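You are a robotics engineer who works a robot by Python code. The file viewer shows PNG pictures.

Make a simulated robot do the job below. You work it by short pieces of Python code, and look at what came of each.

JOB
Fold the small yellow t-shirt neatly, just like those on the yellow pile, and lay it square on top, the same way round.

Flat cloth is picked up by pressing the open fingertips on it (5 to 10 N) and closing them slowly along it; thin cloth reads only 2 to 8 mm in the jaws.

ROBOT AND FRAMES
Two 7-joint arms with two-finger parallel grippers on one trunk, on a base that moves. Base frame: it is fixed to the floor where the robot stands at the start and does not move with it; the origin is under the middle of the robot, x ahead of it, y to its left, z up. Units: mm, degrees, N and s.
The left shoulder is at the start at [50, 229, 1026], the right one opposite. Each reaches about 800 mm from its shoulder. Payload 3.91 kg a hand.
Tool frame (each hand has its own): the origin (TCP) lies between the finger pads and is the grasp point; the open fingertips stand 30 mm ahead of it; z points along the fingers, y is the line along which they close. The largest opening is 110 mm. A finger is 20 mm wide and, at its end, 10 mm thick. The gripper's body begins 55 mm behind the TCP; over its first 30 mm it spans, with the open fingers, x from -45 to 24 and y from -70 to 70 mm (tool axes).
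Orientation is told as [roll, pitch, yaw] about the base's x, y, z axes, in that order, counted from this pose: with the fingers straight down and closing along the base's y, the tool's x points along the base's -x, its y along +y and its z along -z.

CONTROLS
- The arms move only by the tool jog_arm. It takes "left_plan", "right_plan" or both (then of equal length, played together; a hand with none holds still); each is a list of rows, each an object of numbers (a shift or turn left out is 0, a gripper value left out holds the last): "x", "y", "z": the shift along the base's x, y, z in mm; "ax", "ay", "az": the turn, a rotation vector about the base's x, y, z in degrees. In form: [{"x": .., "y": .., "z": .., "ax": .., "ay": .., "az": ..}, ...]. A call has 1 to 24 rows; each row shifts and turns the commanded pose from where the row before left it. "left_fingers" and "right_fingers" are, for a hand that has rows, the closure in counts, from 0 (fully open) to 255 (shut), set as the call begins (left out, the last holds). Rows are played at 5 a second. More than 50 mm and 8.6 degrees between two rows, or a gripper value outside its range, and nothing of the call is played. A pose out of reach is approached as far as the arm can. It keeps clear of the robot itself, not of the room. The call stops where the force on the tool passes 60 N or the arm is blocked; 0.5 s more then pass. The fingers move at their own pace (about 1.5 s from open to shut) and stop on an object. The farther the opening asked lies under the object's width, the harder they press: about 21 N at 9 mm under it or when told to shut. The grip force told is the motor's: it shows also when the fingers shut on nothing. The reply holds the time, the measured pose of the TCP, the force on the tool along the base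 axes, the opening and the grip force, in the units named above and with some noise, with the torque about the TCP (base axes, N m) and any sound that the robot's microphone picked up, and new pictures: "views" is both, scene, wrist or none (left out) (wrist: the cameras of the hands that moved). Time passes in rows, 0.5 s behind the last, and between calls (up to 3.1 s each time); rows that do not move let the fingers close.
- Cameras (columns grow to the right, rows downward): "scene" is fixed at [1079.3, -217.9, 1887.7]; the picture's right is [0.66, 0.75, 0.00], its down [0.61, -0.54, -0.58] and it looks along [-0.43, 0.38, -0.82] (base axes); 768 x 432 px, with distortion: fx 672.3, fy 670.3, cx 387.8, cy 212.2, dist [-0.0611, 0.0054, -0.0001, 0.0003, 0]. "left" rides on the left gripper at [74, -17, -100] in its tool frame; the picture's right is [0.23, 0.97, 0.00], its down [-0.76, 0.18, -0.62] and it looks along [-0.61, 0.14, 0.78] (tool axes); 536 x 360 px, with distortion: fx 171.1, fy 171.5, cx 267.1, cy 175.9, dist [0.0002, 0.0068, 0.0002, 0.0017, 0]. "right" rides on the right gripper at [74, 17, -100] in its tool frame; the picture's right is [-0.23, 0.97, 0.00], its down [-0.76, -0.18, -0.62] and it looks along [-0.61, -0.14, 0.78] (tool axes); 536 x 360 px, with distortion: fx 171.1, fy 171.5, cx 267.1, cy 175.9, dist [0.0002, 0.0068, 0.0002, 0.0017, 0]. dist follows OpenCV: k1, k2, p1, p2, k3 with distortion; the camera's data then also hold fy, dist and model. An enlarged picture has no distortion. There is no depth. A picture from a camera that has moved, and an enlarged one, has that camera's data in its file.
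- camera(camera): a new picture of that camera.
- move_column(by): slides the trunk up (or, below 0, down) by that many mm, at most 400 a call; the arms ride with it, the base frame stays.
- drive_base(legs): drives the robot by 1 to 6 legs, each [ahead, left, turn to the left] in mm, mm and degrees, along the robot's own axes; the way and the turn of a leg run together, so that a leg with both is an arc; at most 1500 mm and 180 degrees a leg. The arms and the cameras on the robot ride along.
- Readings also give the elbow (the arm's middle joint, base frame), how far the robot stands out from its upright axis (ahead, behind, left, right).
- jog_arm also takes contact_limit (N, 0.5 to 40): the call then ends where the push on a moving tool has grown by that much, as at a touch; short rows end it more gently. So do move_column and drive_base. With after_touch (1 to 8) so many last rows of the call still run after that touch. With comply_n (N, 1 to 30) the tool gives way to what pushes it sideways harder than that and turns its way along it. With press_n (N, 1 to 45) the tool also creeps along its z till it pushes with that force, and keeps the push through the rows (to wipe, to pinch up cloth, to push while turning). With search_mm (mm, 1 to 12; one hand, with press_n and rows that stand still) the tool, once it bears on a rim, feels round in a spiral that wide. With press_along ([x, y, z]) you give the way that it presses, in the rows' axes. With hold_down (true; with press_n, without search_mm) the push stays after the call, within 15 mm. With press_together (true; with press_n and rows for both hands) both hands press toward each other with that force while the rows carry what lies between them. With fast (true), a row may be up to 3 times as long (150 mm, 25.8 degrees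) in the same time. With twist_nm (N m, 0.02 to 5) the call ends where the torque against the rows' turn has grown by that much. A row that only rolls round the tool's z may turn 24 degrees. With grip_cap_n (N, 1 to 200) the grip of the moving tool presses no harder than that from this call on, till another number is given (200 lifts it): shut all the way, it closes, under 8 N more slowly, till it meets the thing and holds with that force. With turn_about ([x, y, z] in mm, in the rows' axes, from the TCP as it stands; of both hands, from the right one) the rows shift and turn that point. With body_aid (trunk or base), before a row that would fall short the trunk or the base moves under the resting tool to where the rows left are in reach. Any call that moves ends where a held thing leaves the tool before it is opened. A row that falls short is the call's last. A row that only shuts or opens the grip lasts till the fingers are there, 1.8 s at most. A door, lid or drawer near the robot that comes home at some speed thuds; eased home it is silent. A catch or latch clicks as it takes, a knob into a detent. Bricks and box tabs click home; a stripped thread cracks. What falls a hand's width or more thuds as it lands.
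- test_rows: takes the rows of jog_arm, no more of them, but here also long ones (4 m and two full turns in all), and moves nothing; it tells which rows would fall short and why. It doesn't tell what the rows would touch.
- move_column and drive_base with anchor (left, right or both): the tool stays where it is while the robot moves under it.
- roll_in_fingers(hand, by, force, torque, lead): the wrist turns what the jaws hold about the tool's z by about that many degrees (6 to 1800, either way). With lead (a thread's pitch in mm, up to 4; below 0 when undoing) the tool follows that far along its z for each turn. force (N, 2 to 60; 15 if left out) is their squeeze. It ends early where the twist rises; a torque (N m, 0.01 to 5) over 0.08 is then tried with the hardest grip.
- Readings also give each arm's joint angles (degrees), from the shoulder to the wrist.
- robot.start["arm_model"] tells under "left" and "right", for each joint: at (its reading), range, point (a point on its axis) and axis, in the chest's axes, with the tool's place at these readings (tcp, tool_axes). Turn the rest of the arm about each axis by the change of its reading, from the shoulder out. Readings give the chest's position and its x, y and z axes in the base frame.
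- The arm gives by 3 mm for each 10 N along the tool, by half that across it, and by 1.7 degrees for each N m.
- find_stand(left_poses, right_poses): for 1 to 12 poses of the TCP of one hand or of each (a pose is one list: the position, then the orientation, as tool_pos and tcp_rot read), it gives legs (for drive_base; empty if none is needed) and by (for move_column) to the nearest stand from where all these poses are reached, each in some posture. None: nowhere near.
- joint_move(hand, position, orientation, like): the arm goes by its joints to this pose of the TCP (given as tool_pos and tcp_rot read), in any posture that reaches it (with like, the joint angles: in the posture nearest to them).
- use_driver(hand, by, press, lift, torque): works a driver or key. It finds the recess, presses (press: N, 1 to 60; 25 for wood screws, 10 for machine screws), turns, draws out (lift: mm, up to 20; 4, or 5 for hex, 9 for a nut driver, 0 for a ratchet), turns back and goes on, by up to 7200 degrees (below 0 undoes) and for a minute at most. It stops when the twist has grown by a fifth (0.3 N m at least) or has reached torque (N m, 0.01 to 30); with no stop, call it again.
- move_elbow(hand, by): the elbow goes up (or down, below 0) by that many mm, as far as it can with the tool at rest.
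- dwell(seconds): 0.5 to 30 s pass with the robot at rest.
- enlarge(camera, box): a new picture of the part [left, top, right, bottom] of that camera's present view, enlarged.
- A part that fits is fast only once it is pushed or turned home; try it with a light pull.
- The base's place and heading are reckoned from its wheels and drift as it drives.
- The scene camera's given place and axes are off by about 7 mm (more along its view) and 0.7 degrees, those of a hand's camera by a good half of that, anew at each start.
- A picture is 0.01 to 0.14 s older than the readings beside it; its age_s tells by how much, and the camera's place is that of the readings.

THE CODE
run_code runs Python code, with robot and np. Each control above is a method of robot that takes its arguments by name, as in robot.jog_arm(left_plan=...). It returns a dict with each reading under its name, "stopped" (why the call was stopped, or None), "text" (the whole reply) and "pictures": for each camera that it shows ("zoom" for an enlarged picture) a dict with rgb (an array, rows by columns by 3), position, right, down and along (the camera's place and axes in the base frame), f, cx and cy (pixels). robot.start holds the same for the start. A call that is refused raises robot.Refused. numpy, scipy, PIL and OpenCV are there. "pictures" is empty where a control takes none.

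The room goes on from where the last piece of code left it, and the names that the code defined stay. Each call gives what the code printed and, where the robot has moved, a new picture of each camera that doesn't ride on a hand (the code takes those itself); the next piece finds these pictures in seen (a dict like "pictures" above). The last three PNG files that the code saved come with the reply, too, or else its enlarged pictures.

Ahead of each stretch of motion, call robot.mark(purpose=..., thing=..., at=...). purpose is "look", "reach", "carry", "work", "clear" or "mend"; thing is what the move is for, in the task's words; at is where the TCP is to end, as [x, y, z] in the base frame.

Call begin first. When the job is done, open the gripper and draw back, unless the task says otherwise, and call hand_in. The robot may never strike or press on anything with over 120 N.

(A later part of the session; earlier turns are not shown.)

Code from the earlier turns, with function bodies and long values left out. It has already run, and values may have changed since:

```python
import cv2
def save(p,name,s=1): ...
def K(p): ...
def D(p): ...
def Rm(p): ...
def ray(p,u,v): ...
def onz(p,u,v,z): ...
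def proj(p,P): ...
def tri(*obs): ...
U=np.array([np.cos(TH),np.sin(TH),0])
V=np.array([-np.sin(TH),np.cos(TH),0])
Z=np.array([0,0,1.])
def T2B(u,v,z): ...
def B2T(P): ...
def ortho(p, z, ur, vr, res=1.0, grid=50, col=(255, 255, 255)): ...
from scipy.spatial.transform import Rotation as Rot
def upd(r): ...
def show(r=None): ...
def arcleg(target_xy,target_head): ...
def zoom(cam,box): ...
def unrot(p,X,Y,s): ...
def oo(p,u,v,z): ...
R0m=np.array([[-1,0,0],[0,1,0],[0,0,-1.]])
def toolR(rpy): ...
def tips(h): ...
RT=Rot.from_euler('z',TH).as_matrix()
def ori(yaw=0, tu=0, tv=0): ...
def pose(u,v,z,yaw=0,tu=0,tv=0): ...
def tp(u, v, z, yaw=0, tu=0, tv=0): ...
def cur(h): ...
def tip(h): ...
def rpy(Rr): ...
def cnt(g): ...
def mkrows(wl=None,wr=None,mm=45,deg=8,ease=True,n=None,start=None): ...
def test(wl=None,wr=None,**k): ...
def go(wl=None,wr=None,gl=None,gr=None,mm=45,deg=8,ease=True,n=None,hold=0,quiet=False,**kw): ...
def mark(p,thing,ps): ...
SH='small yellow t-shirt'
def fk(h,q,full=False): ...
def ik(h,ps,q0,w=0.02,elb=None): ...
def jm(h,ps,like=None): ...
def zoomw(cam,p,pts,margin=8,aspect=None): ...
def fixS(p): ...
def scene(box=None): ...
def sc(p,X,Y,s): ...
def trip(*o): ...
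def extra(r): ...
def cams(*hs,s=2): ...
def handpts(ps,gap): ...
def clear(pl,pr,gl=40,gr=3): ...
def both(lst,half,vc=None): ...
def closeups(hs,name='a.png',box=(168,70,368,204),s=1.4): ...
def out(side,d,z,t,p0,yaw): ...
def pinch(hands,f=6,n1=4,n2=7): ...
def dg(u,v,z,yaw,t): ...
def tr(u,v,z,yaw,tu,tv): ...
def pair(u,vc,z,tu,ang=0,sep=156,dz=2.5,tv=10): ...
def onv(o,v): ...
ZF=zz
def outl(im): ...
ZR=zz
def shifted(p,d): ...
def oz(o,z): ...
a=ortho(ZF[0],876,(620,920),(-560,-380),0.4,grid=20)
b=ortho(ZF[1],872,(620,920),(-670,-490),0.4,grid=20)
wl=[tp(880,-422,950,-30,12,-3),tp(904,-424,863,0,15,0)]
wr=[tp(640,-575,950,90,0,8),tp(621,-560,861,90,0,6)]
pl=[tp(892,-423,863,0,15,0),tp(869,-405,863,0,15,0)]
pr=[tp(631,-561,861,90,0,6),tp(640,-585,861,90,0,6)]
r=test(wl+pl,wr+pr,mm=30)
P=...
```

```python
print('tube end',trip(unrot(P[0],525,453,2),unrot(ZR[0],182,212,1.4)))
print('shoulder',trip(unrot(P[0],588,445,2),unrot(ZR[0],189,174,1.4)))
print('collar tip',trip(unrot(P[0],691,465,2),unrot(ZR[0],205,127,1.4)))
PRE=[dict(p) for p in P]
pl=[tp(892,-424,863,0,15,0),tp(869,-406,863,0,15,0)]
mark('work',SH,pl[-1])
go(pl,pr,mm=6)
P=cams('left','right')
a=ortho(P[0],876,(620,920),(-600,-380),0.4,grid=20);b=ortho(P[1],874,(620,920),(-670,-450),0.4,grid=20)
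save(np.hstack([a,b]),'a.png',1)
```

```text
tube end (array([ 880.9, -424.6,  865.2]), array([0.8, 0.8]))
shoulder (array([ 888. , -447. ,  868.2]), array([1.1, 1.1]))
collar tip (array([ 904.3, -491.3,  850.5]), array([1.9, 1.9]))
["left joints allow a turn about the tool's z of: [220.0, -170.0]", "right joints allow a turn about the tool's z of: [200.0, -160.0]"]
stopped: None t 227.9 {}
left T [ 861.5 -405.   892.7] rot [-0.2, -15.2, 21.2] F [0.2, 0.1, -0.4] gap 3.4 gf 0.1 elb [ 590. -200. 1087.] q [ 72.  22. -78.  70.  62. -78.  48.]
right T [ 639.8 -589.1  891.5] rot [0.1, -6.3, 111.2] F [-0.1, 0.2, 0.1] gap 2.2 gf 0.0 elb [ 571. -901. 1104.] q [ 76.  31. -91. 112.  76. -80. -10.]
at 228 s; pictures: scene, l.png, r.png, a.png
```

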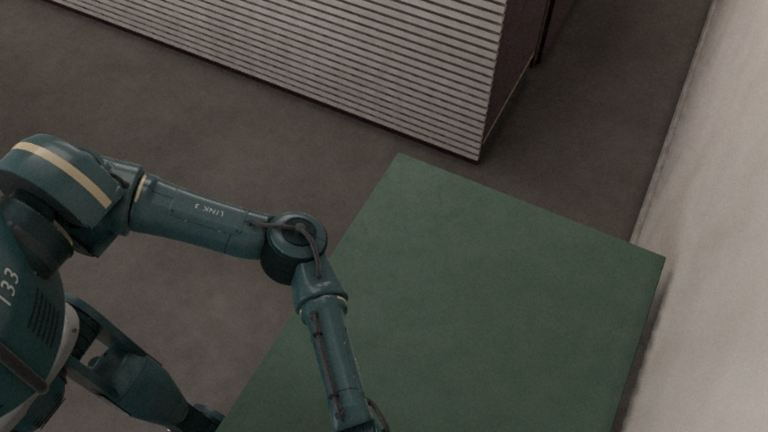

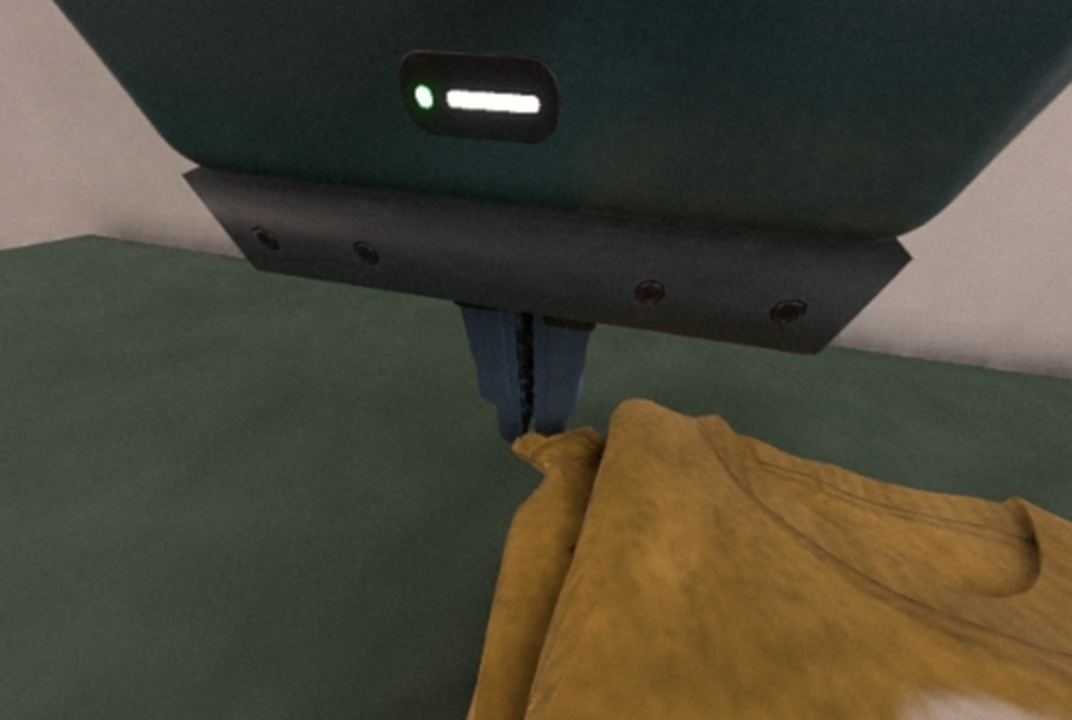

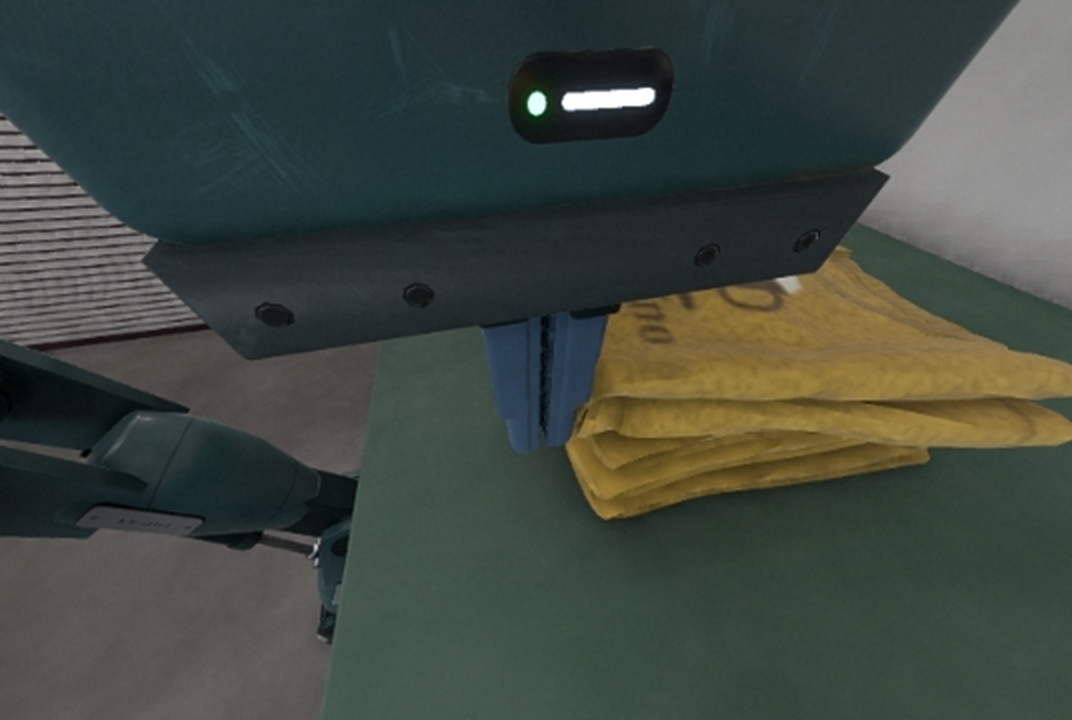

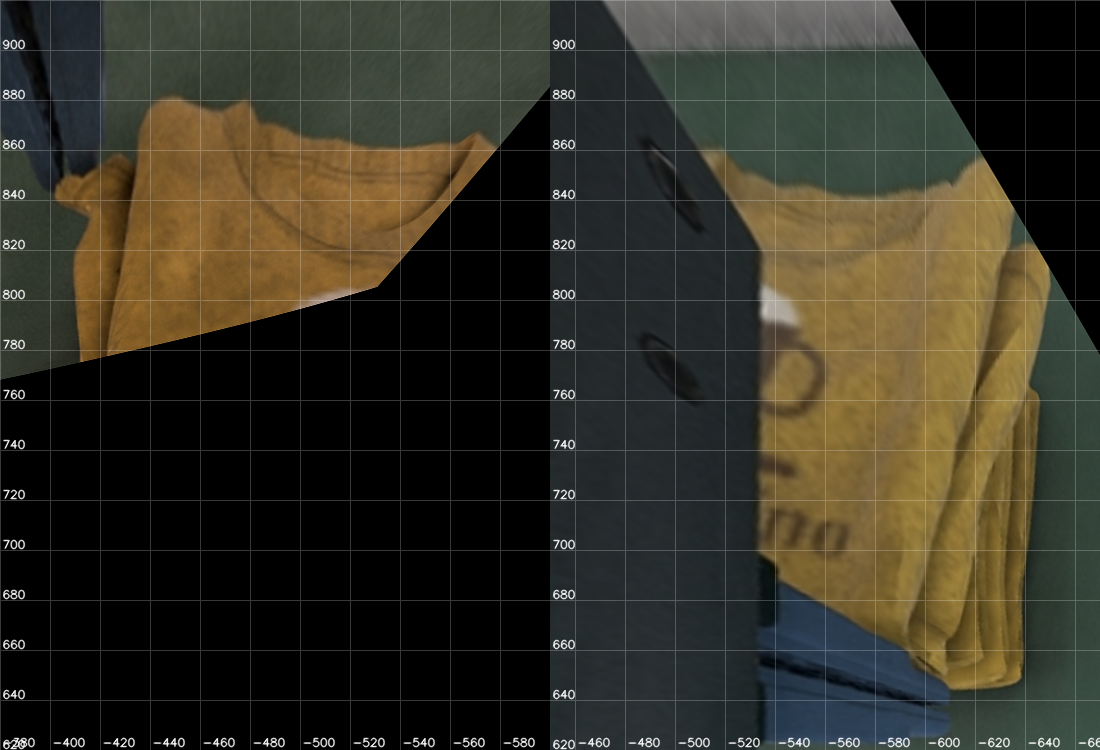

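```python
def hp(u,v,z,lean,psi=0,roll=0):
    # fingers lean towards +v by lean, closing in the v-z plane, then turned by psi about the upright
    Rr=RT@Rot.from_euler('z',psi,degrees=True).as_matrix()@Rot.from_euler('y',-roll,degrees=True).as_matrix()@Rot.from_euler('x',lean,degrees=True).as_matrix()@R0m
    return (T2B(u,v,z)-30*Rr[:,2],Rr)
print(np.abs(hp(0,0,0,30)[1]-tp(0,0,0,0,0,30)[1]).max())
wl=[tp(879,-400,885,0,13,-4),hp(800,-355,915,-38),hp(690,-375,882,-70,-3)]
wr=[tp(631,-592,880,86,0,10),tp(700,-670,910,45,5,40),hp(803,-672,873,75,-20)]
gl_=hp(688,-410,869,-70,-3);gr_=hp(813,-636,862,75,-20)
r=test(wl+[gl_],wr+[gr_],mm=35)
for a in wl+wr+[gl_,gr_]:
    q=handpts(a,46);q=np.c_[q@U,q@V,q[:,2]]
    ins=(q[:,0]>640)&(q[:,0]<890)&(q[:,1]<-395)&(q[:,1]>-652)
    print(round(q[:,2].min()),round(q[ins,2].min()) if ins.any() else None)
```

```text
0.0
18 rows: every row is in reach
880 884
892 None
847 None
878 878
890 924
835 None
834 834
824 826
at 228 s; pictures: scene
```

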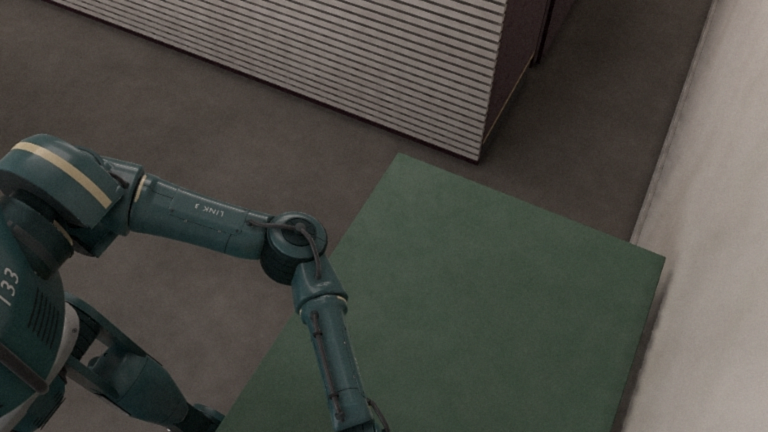

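```python
wl=[tp(882,-392,895,0,12,-8),hp(800,-352,915,-40),hp(690,-375,882,-70,-3)]
wr=[tp(626,-600,895,80,0,14),tp(700,-680,912,42,5,42),hp(803,-672,873,75,-20)]
r=test(wl,wr,mm=35)
if 'every row' in r['text']:
    mark('reach',SH,gr_)
    go(wl[:1],wr[:1],n=2,quiet=True)
    go(wl[1:],wr[1:],gl=48,gr=36,mm=35)
    P=cams('left','right')
    closeups(['left','right'],box=(148,50,388,230))
```

```text
17 rows: every row is in reach
["left joints allow a turn about the tool's z of: [210.0, -140.0]", "right joints allow a turn about the tool's z of: [190.0, -170.0]"]
["left joints allow a turn about the tool's z of: [180.0, -190.0]", "right joints allow a turn about the tool's z of: [190.0, -180.0]"]
stopped: None t 232.2 {}
left T [ 690.9 -347.7  892.5] rot [-70.0, 0.1, 18.6] F [0.6, 0.3, 0.2] gap 47.4 gf 0.0 elb [ 423.  -62. 1006.] q [ 30.  52. -44.  89. 129. -67.   1.]
right T [ 793.5 -699.6  879.6] rot [74.9, -0.2, 1.4] F [0.1, 0.2, -0.1] gap 36.2 gf 0.0 elb [ 459. -970. 1011.] q [ 41.  47. -58.  76. 144. -45.  -5.]
at 232 s; pictures: scene, l.png, r.png, a.png
```

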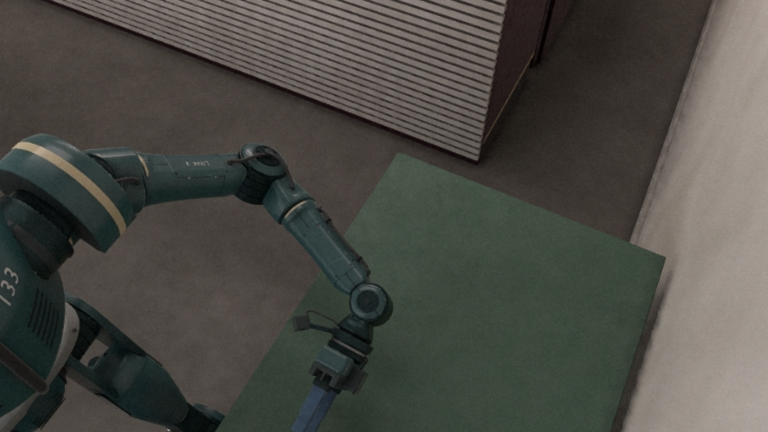

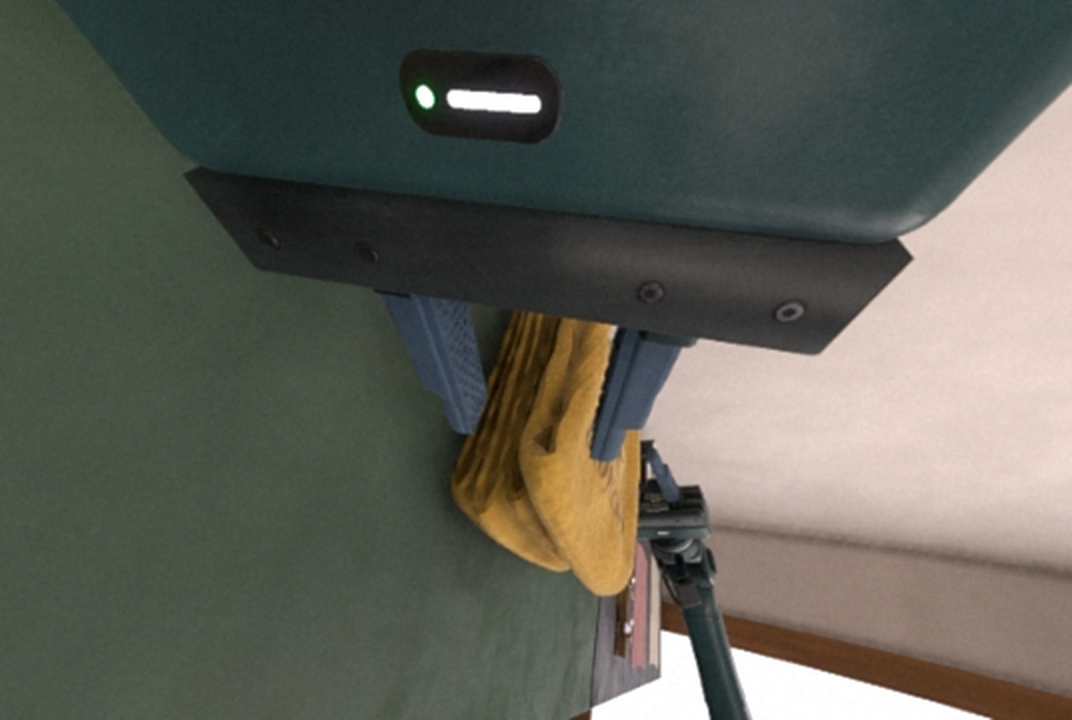

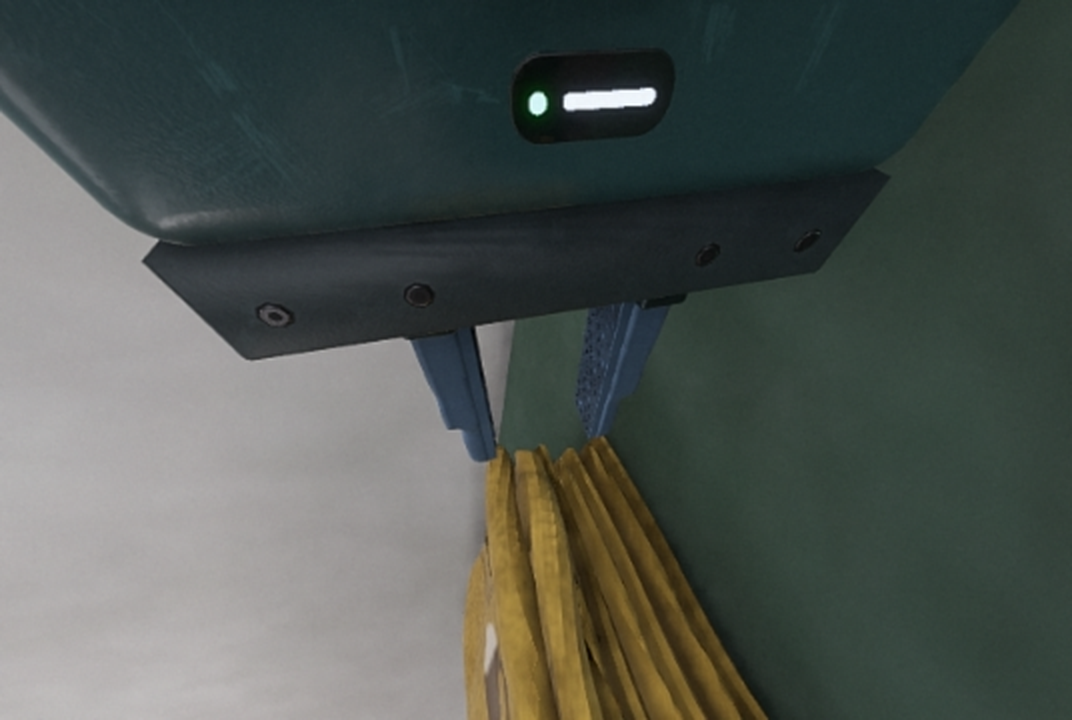

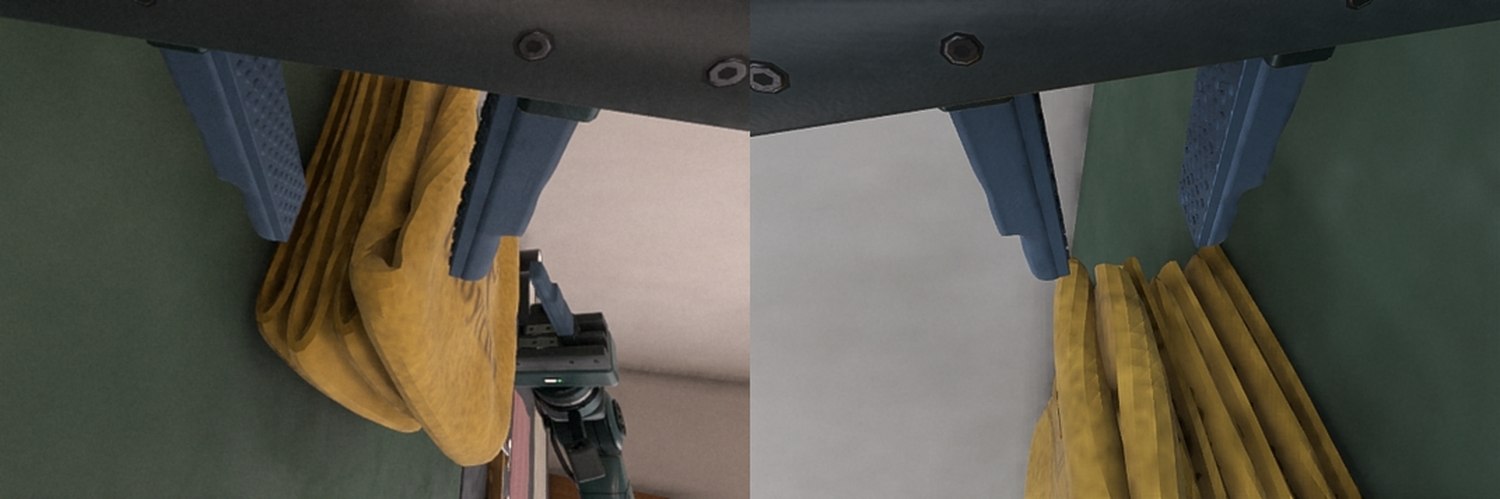

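```python
SV=[dict(p) for p in P]
for p in P: print(B2T(np.array(p['position'])).round())
print('R hem corner',trip(unrot(P[1],528,451,2),unrot(ZR[1],1267-750,293,1.4)))
print('R shoulder',trip(unrot(P[1],500,449,2),unrot(ZR[1],1293-750,255,1.4)))
print('R pile shoulder',trip(unrot(P[1],543,446,2),unrot(ZF[1],1298-750,249,1.4)))
print('L corner notch',trip(unrot(P[0],546,443,2),unrot(ZR[0],487,340,1.4)))
print('L corner low',onv(unrot(P[0],521,445,2),-400),onv(unrot(P[0],521,445,2),-405),'top',onv(unrot(P[0],565,430,2),-403))
def sidev(p,v,ur,zr,res=0.3,flip=False):
    us=np.arange(ur[0],ur[1],res);zs=np.arange(zr[1],zr[0],-res);uu,z_=np.meshgrid(us,zs)
    X=uu.reshape(-1,1)*U+v*V+z_.reshape(-1,1)*Z
    q=np.nan_to_num(proj(p,X),nan=-100).reshape(len(zs),len(us),2).astype(np.float32)
    im=cv2.remap(np.ascontiguousarray(p['rgb']),q[...,0],q[...,1],cv2.INTER_CUBIC);ov=im.copy()
    for u in range(int(np.ceil(ur[0]/20)*20),ur[1],20):
        x=int((u-ur[0])/res);cv2.line(ov,(x,0),(x,len(zs)),(255,255,255),1)
    for z in range(int(np.ceil(zr[0]/10)*10),zr[1],10):
        y=int((zr[1]-z)/res);cv2.line(ov,(0,y),(len(us),y),(255,255,255),1)
    im=cv2.addWeighted(ov,.2,im,.8,0)
    for u in range(int(np.ceil(ur[0]/20)*20),ur[1],20): cv2.putText(im,str(u),(int((u-ur[0])/res)+2,len(zs)-4),0,.4,(255,255,255),1,cv2.LINE_AA)
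    for z in range(int(np.ceil(zr[0]/10)*10),zr[1],10): cv2.putText(im,str(z),(2,int((zr[1]-z)/res)-2),0,.4,(255,255,255),1,cv2.LINE_AA)
    return im
zr_=zoom('right',(170,0,370,170));zl_=zoom('left',(170,40,370,210))
save(np.vstack([sidev(zr_,-645,(700,900),(810,910),0.22),sidev(zl_,-400,(620,820),(810,910),0.22)]),'a.png',1)
```

```text
[ 622. -256.  943.]
[ 692. -762.  921.]
R hem corner (array([ 820.4, -644.5,  866.1]), array([5.9, 5.9]))
R shoulder (array([ 838.3, -632. ,  875.8]), array([6.9, 6.9]))
R pile shoulder (array([ 856.7, -613.3,  840.2]), array([6.6, 6.6]))
L corner notch (array([ 693.1, -400.9,  876.9]), array([3.2, 3.2]))
L corner low [ 687.5 -400.   865.6] [ 689.8 -405.   862.9] top [ 698.1 -403.   886.2]
at 232 s; pictures: a.png
```

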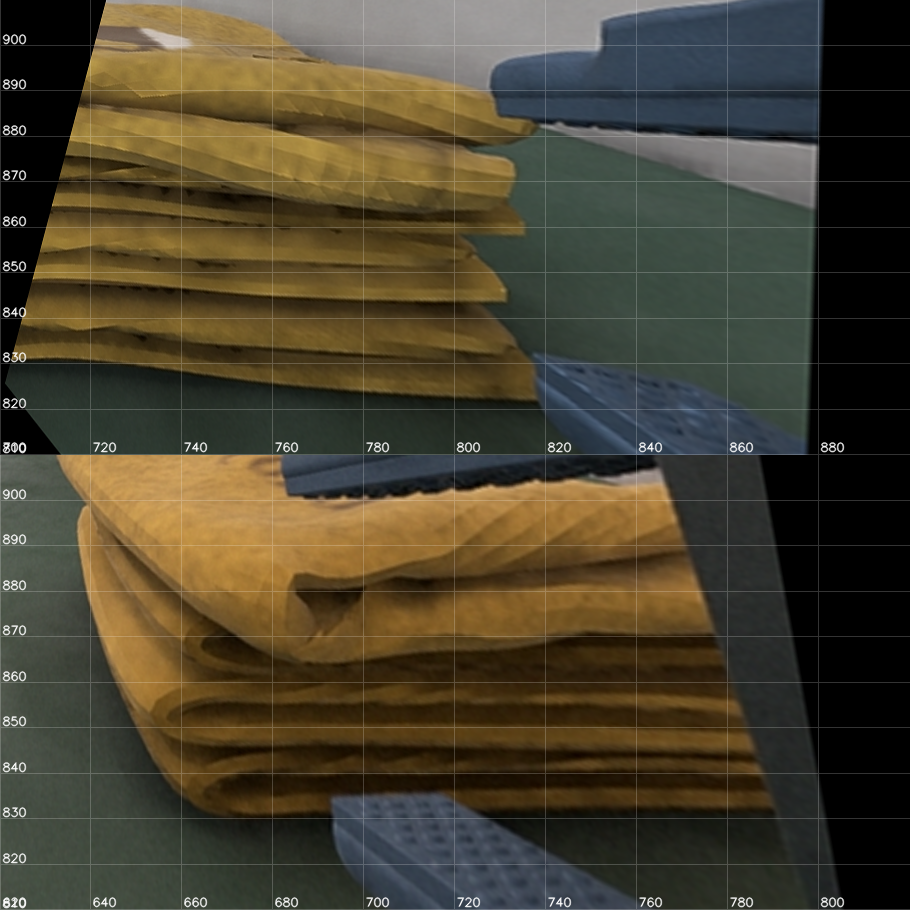

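```python
gl_=hp(698,-414,873,-70,-6);gr_=hp(804,-631,865,75,-20)
r=test([gl_],[gr_],mm=14)
if 'every row' in r['text']:
    mark('reach',SH,gr_)
    go([gl_],[gr_],gl=44,gr=28,mm=14)
    P=cams('left','right')
    closeups(['left','right'],box=(198,80,338,185))
```

```text
4 rows: every row is in reach
["left joints allow a turn about the tool's z of: [180.0, -190.0]", "right joints allow a turn about the tool's z of: [190.0, -180.0]"]
stopped: None t 233.5 {}
left T [ 701.  -385.8  883.2] rot [-70.0, 0.0, 14.9] F [-0.2, 0.0, -0.2] gap 44.4 gf 0.1 elb [449. -88. 991.] q [ 34.  45. -47.  85. 125. -69.   1.]
right T [ 793.7 -657.6  873.1] rot [75.0, -0.2, 1.4] F [0.0, 0.1, -0.2] gap 28.2 gf 0.1 elb [ 466. -951.  995.] q [ 40.  42. -57.  78. 137. -41.  -1.]
at 233 s; pictures: scene, l.png, r.png, a.png
```

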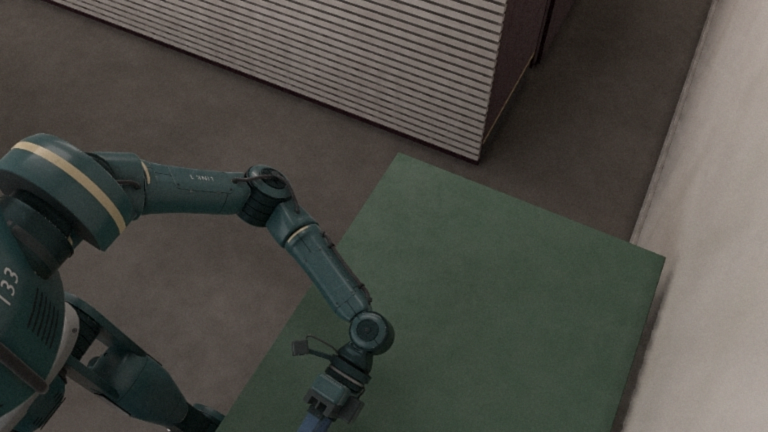

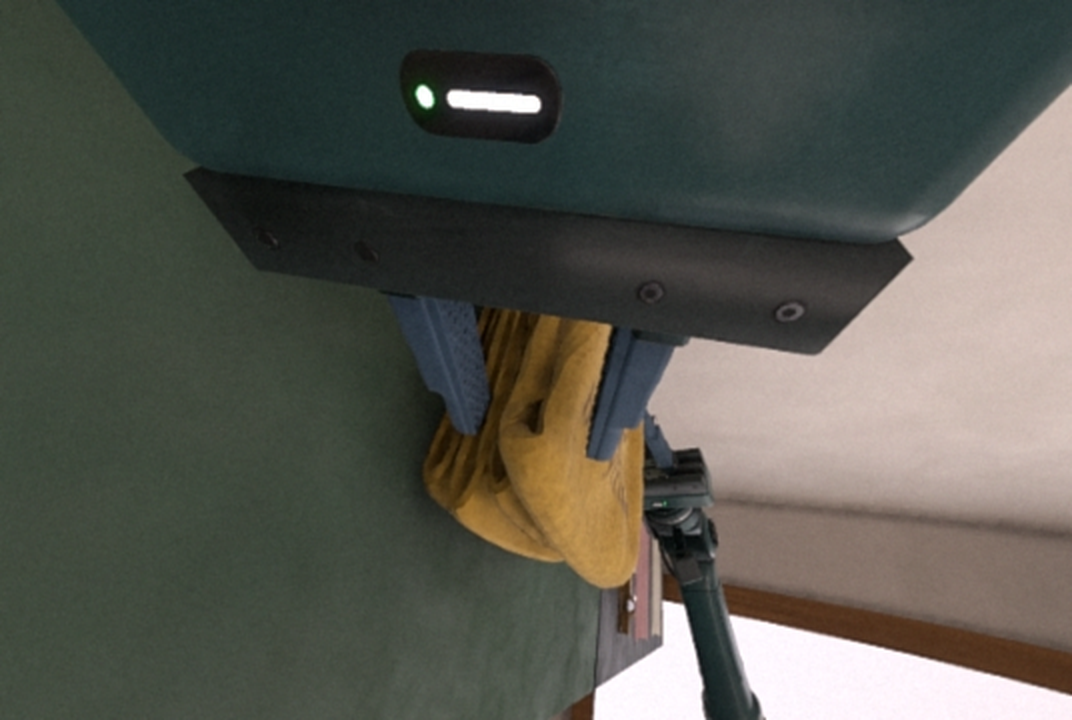

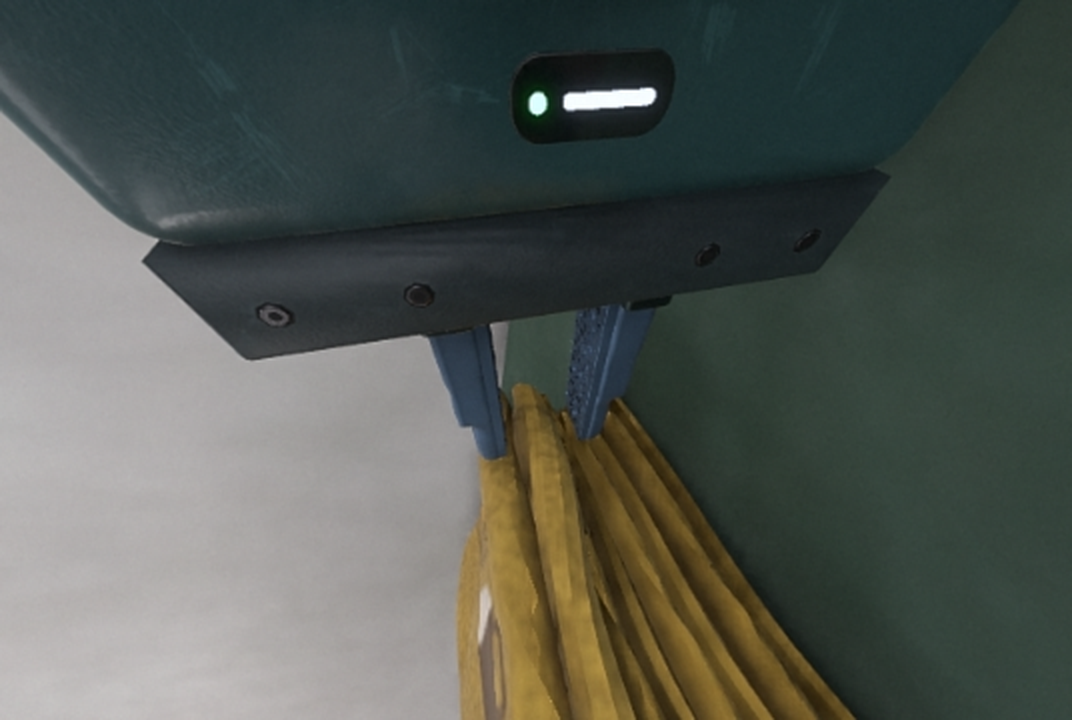

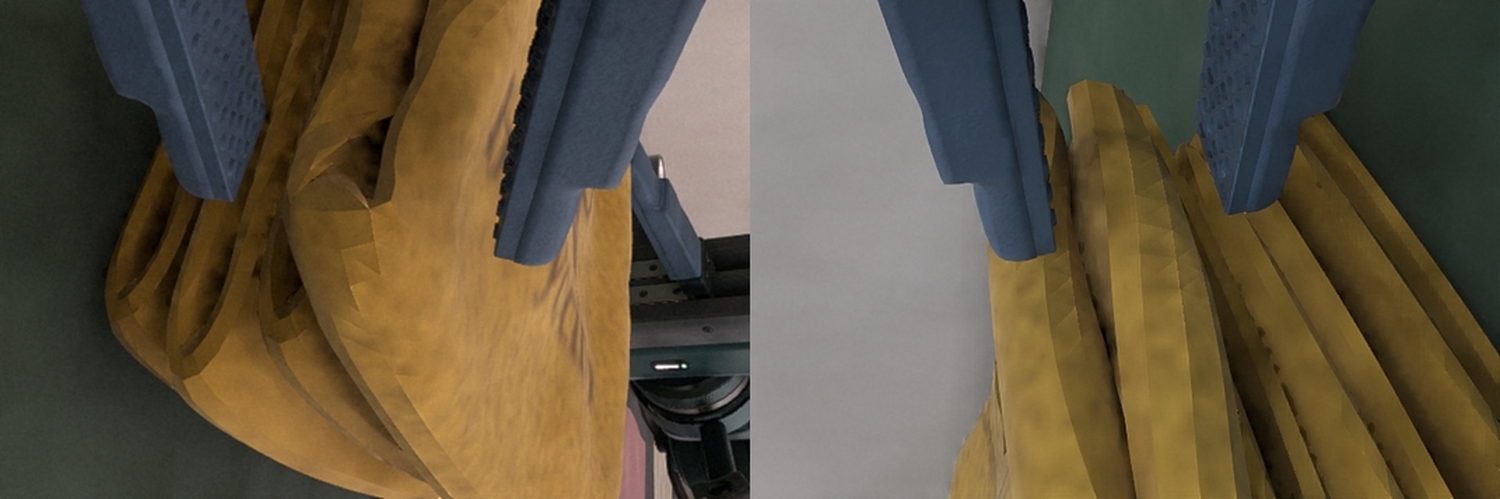

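```python
print('R hem corner',trip(unrot(SV[1],528,451,2),unrot(P[1],524,384,2)))
print('R pile 3rd shoulder',trip(unrot(SV[1],603,437,2),unrot(P[1],621,398,2)))
print('L notch',trip(unrot(SV[0],552,452,2),unrot(P[0],541,434,2)))
print(tip('left'),tip('right'))
```

```text
R hem corner (array([ 817.2, -639.5,  866.6]), array([1., 1.]))
R pile 3rd shoulder (array([ 865. , -596.8,  779.2]), array([4.2, 4.2]))
L notch (array([ 687.7, -407. ,  880. ]), array([0.1, 0.1]))
[ 697.8995259 -413.8235332  872.9393957] [ 803.61692487 -630.40740599  865.33547595]
at 233 s; pictures: none, as the robot has not moved
```

```python
gl_=hp(697,-419,874,-70,-6);gr_=hp(804,-626.5,865,75,-20)
go([gl_],[gr_],n=1,quiet=True)
r=upd(robot.jog_arm(left_plan=[{'x':0}]*3,right_plan=[{'x':0}]*3,left_fingers=255,right_fingers=255));show(r)
P=cams('left','right')
closeups(['left','right'],box=(198,80,338,185))
```

```text
["left joints allow a turn about the tool's z of: [180.0, -190.0]", "right joints allow a turn about the tool's z of: [190.0, -180.0]"]
stopped: None t 235.3 {}
left T [ 700.  -391.1  884.6] rot [-69.9, -0.1, 15.5] F [0.7, 0.0, 0.6] gap 6.7 gf 21.1 elb [447. -89. 990.] q [ 33.  45. -47.  86. 125. -67.   2.]
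right T [ 793.9 -653.2  872.8] rot [75.3, 0.2, 1.4] F [-0.1, 0.2, 0.0] gap 3.2 gf 21.0 elb [ 467. -949.  994.] q [ 40.  42. -57.  78. 137. -41.  -1.]
at 235 s; pictures: scene, l.png, r.png, a.png
```

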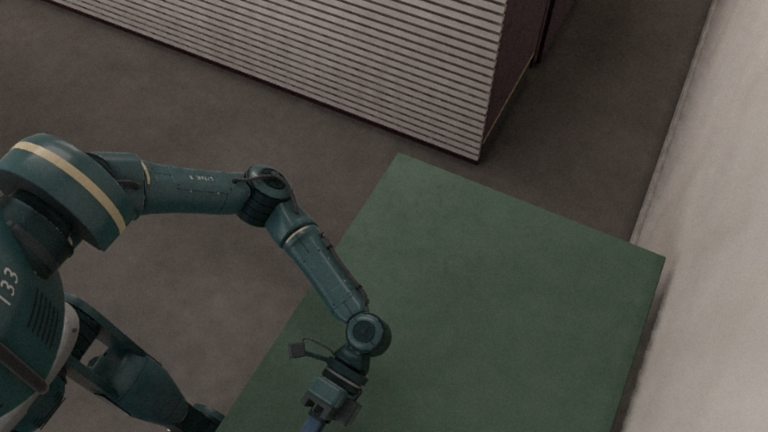

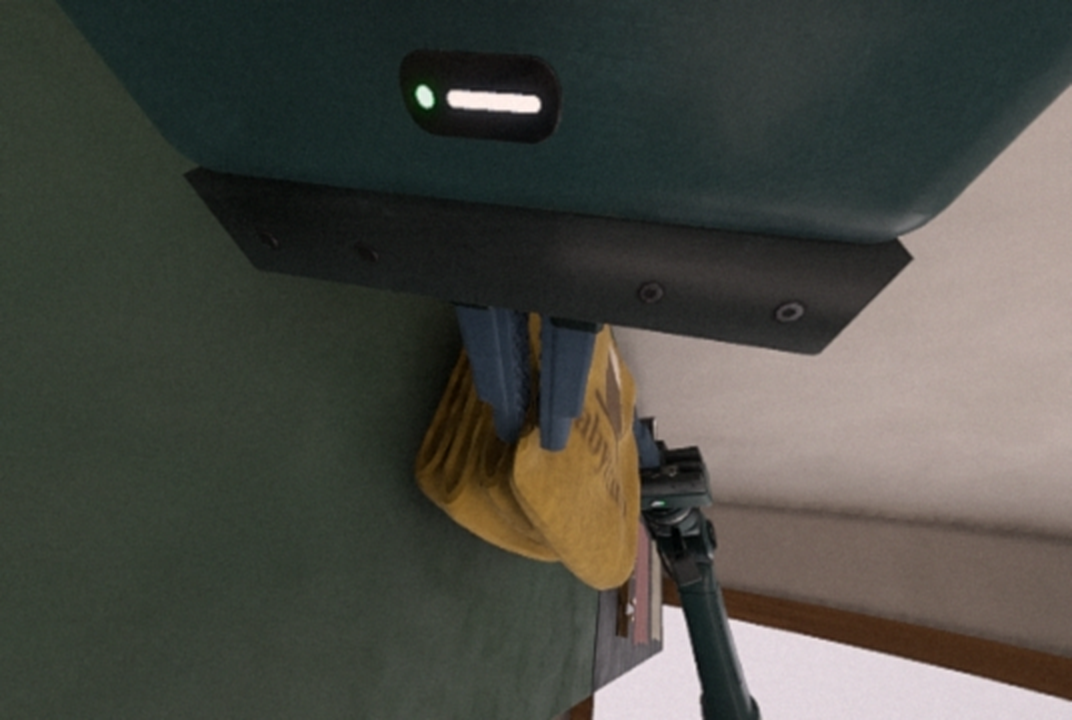

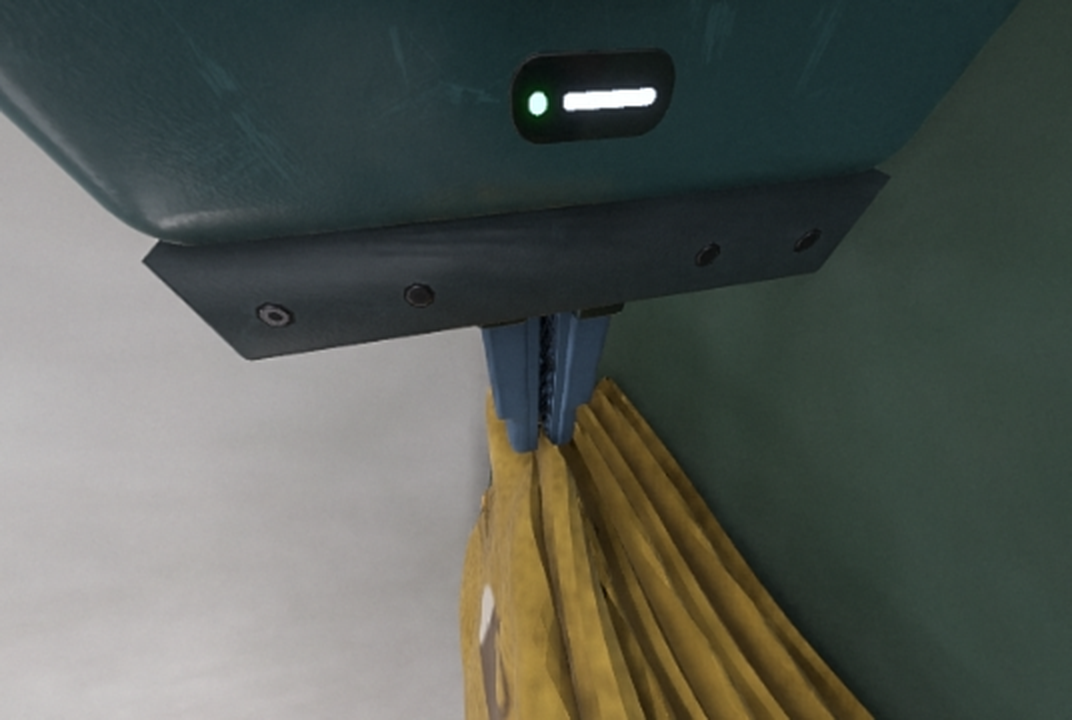

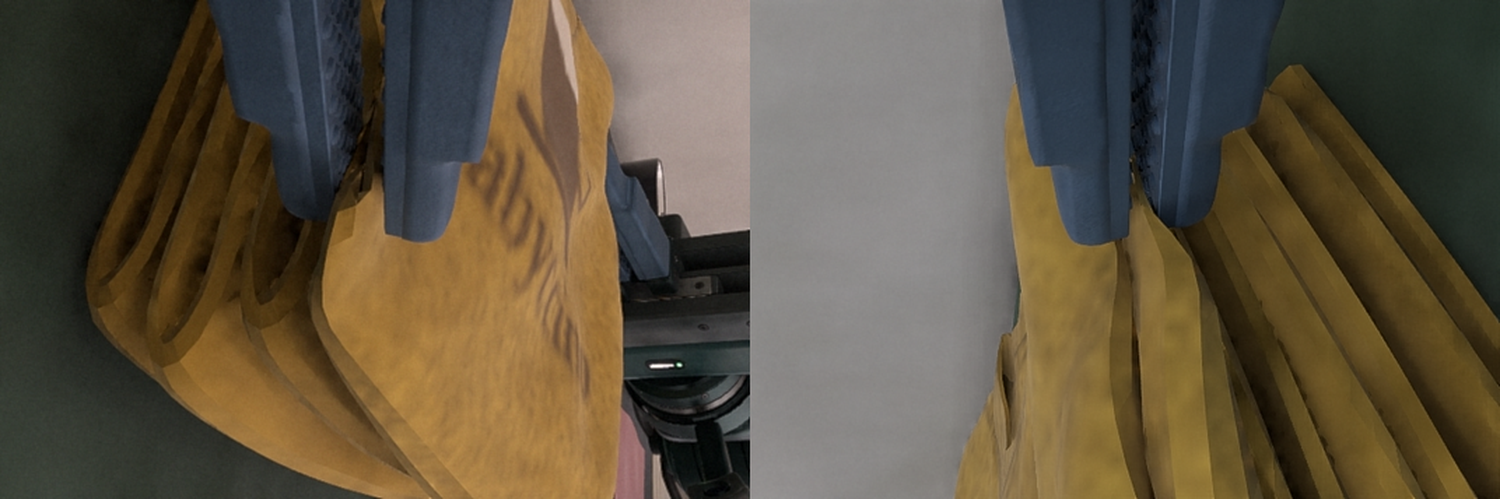

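```python
wl=[hp(693,-421,879,-70,-4),hp(675,-435,880,-70,4.5)]
wr=[hp(807,-625,870,75,-18),hp(819,-619,871,75,-10)]
r=test(wl,wr,mm=6)
if 'every row' in r['text']:
    mark('mend',SH,wl[-1])
    go(wl,wr,mm=6)
    P=cams('left','right')
    a=ortho(P[0],880,(620,920),(-660,-380),0.5,grid=20);b=ortho(P[1],880,(620,920),(-660,-380),0.5,grid=20)
    save(np.hstack([a,b]),'a.png',1)
```

```text
7 rows: every row is in reach
["left joints allow a turn about the tool's z of: [190.0, -190.0]", "right joints allow a turn about the tool's z of: [190.0, -170.0]"]
stopped: None t 237.0 {}
left T [ 673.2 -407.2  889.7] rot [-69.9, -0.2, 25.9] F [0.4, 0.1, 0.1] gap 6.7 gf 20.7 elb [411. -65. 994.] q [ 25.  51. -46. 101. 121. -50.  10.]
right T [ 813.6 -647.9  879.2] rot [74.7, -0.2, 10.9] F [-0.3, 0.3, 0.0] gap 3.2 gf 20.9 elb [ 503. -920. 1001.] q [ 47.  35. -58.  64. 137. -56.  -4.]
at 237 s; pictures: scene, l.png, r.png, a.png
```

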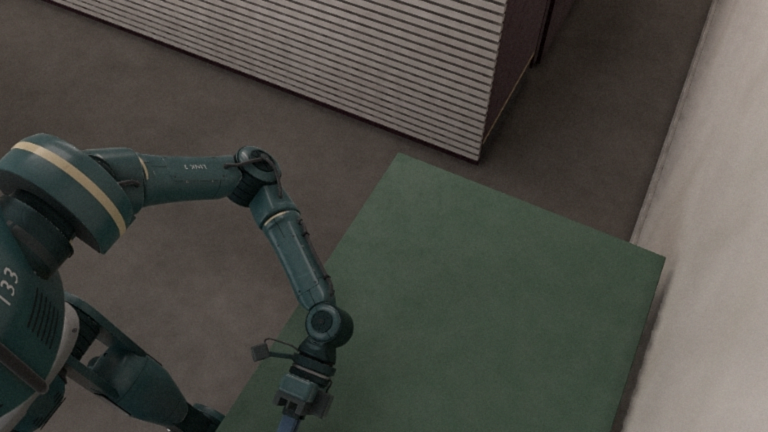

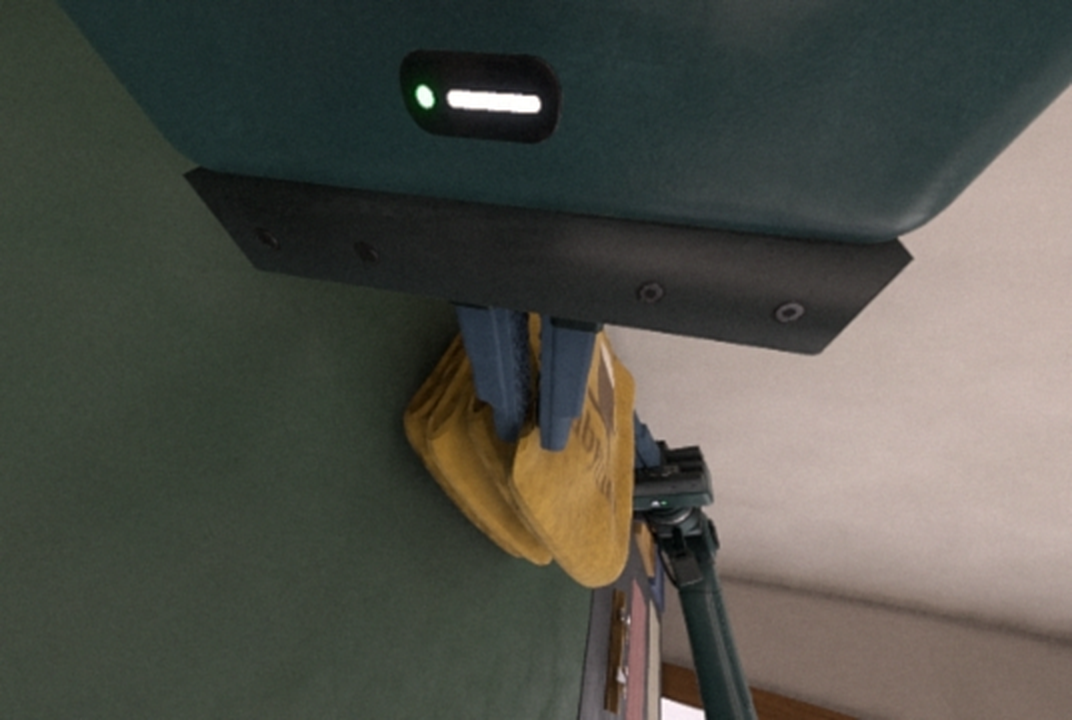

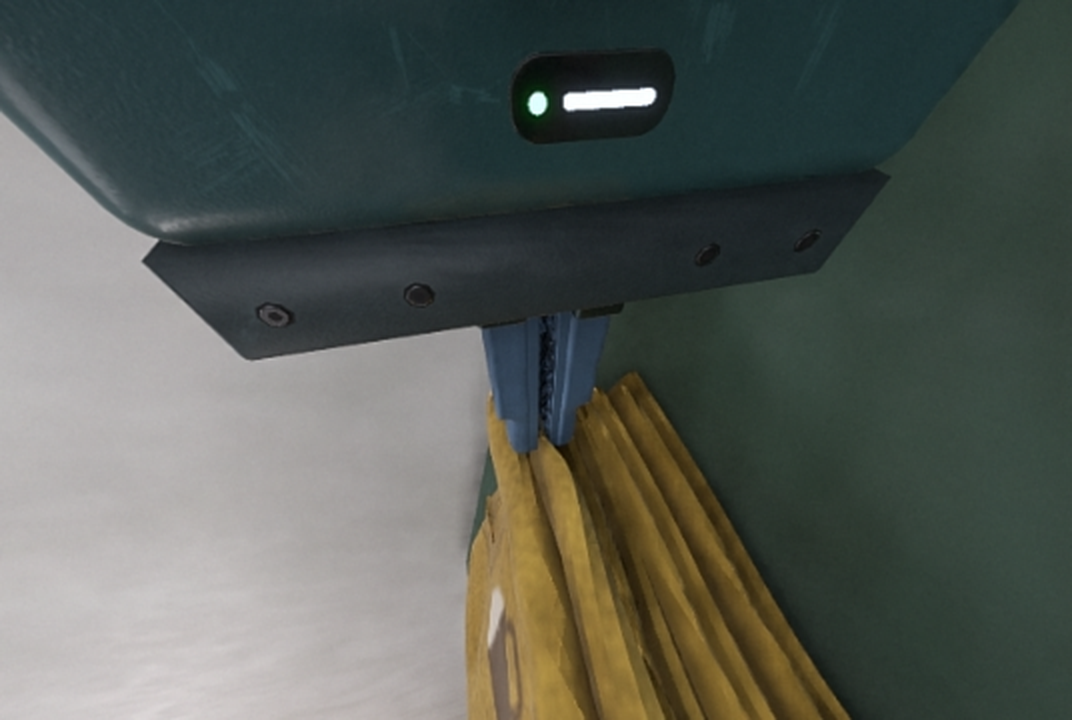

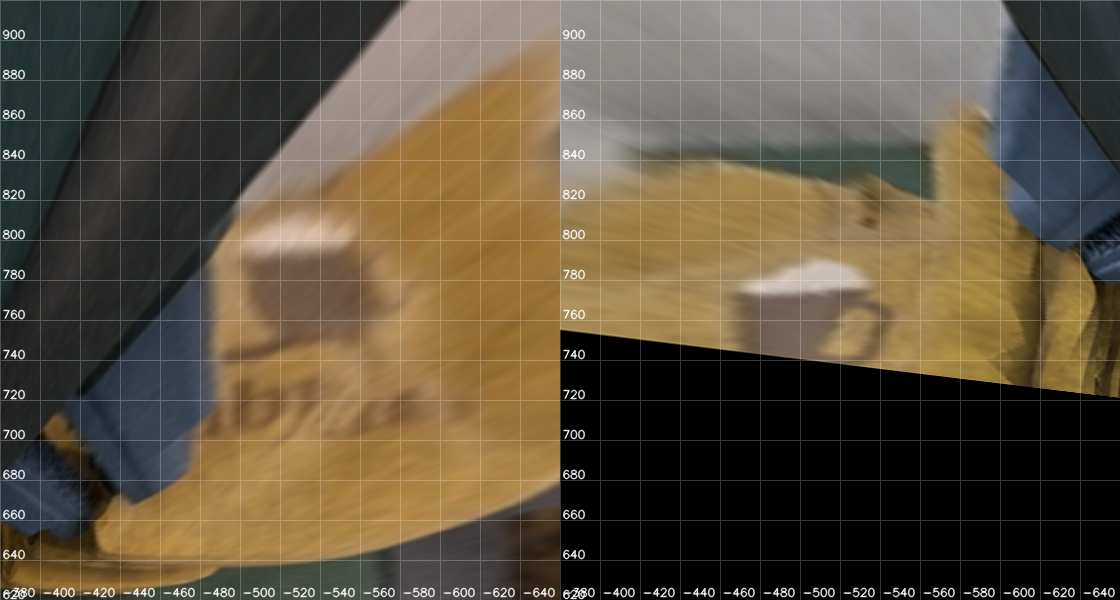

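```python
hov=hp(786,-596,935,0,0)
pin=hp(786,-596,864,0,0)
print('clear',clear(hov,cur('right'),32,3),clear(pin,cur('right'),32,3))
wl=[hp(672,-410,882,-70,4),hp(680,-392,915,-58,3),hp(735,-480,975,-25,0),hov]
r=test(wl,None,mm=35)
if 'every row' in r['text']:
    mark('clear',SH,wl[1])
    r=upd(robot.jog_arm(left_plan=[{'x':0}]*2,left_fingers=cnt(24)))
    go(wl[:1],None,n=2,quiet=True)
    mark('reach',SH,pin)
    go(wl[1:],None,gl=32,mm=35)
    P=cams('left','right')
    zl_=zoom('left',(130,0,400,190))
    save(ortho(zl_,876,(680,920),(-680,-420),0.3,grid=20),'a.png',1)
```

```text
clear 44.90307227741239 11.35893129364843
12 rows: every row is in reach
["left joints allow a turn about the tool's z of: [190.0, -190.0]"]
["left joints allow a turn about the tool's z of: [230.0, -110.0]"]
stopped: None t 246.1 {}
left T [ 786.1 -595.9  965. ] rot [0.1, 0.1, 21.2] F [0.4, 0.1, 0.0] gap 31.7 gf 0.0 elb [ 612. -352. 1135.] q [ 82.  -6. -79.  53.  77. -95.  58.]
right T [ 813.6 -647.9  879.3] rot [74.7, -0.2, 10.8] F [-0.2, 0.3, -0.1] gap 3.2 gf 20.7 elb [ 503. -921. 1000.] q [ 47.  35. -58.  64. 137. -56.  -4.]
at 246 s; pictures: scene, l.png, r.png, a.png
```

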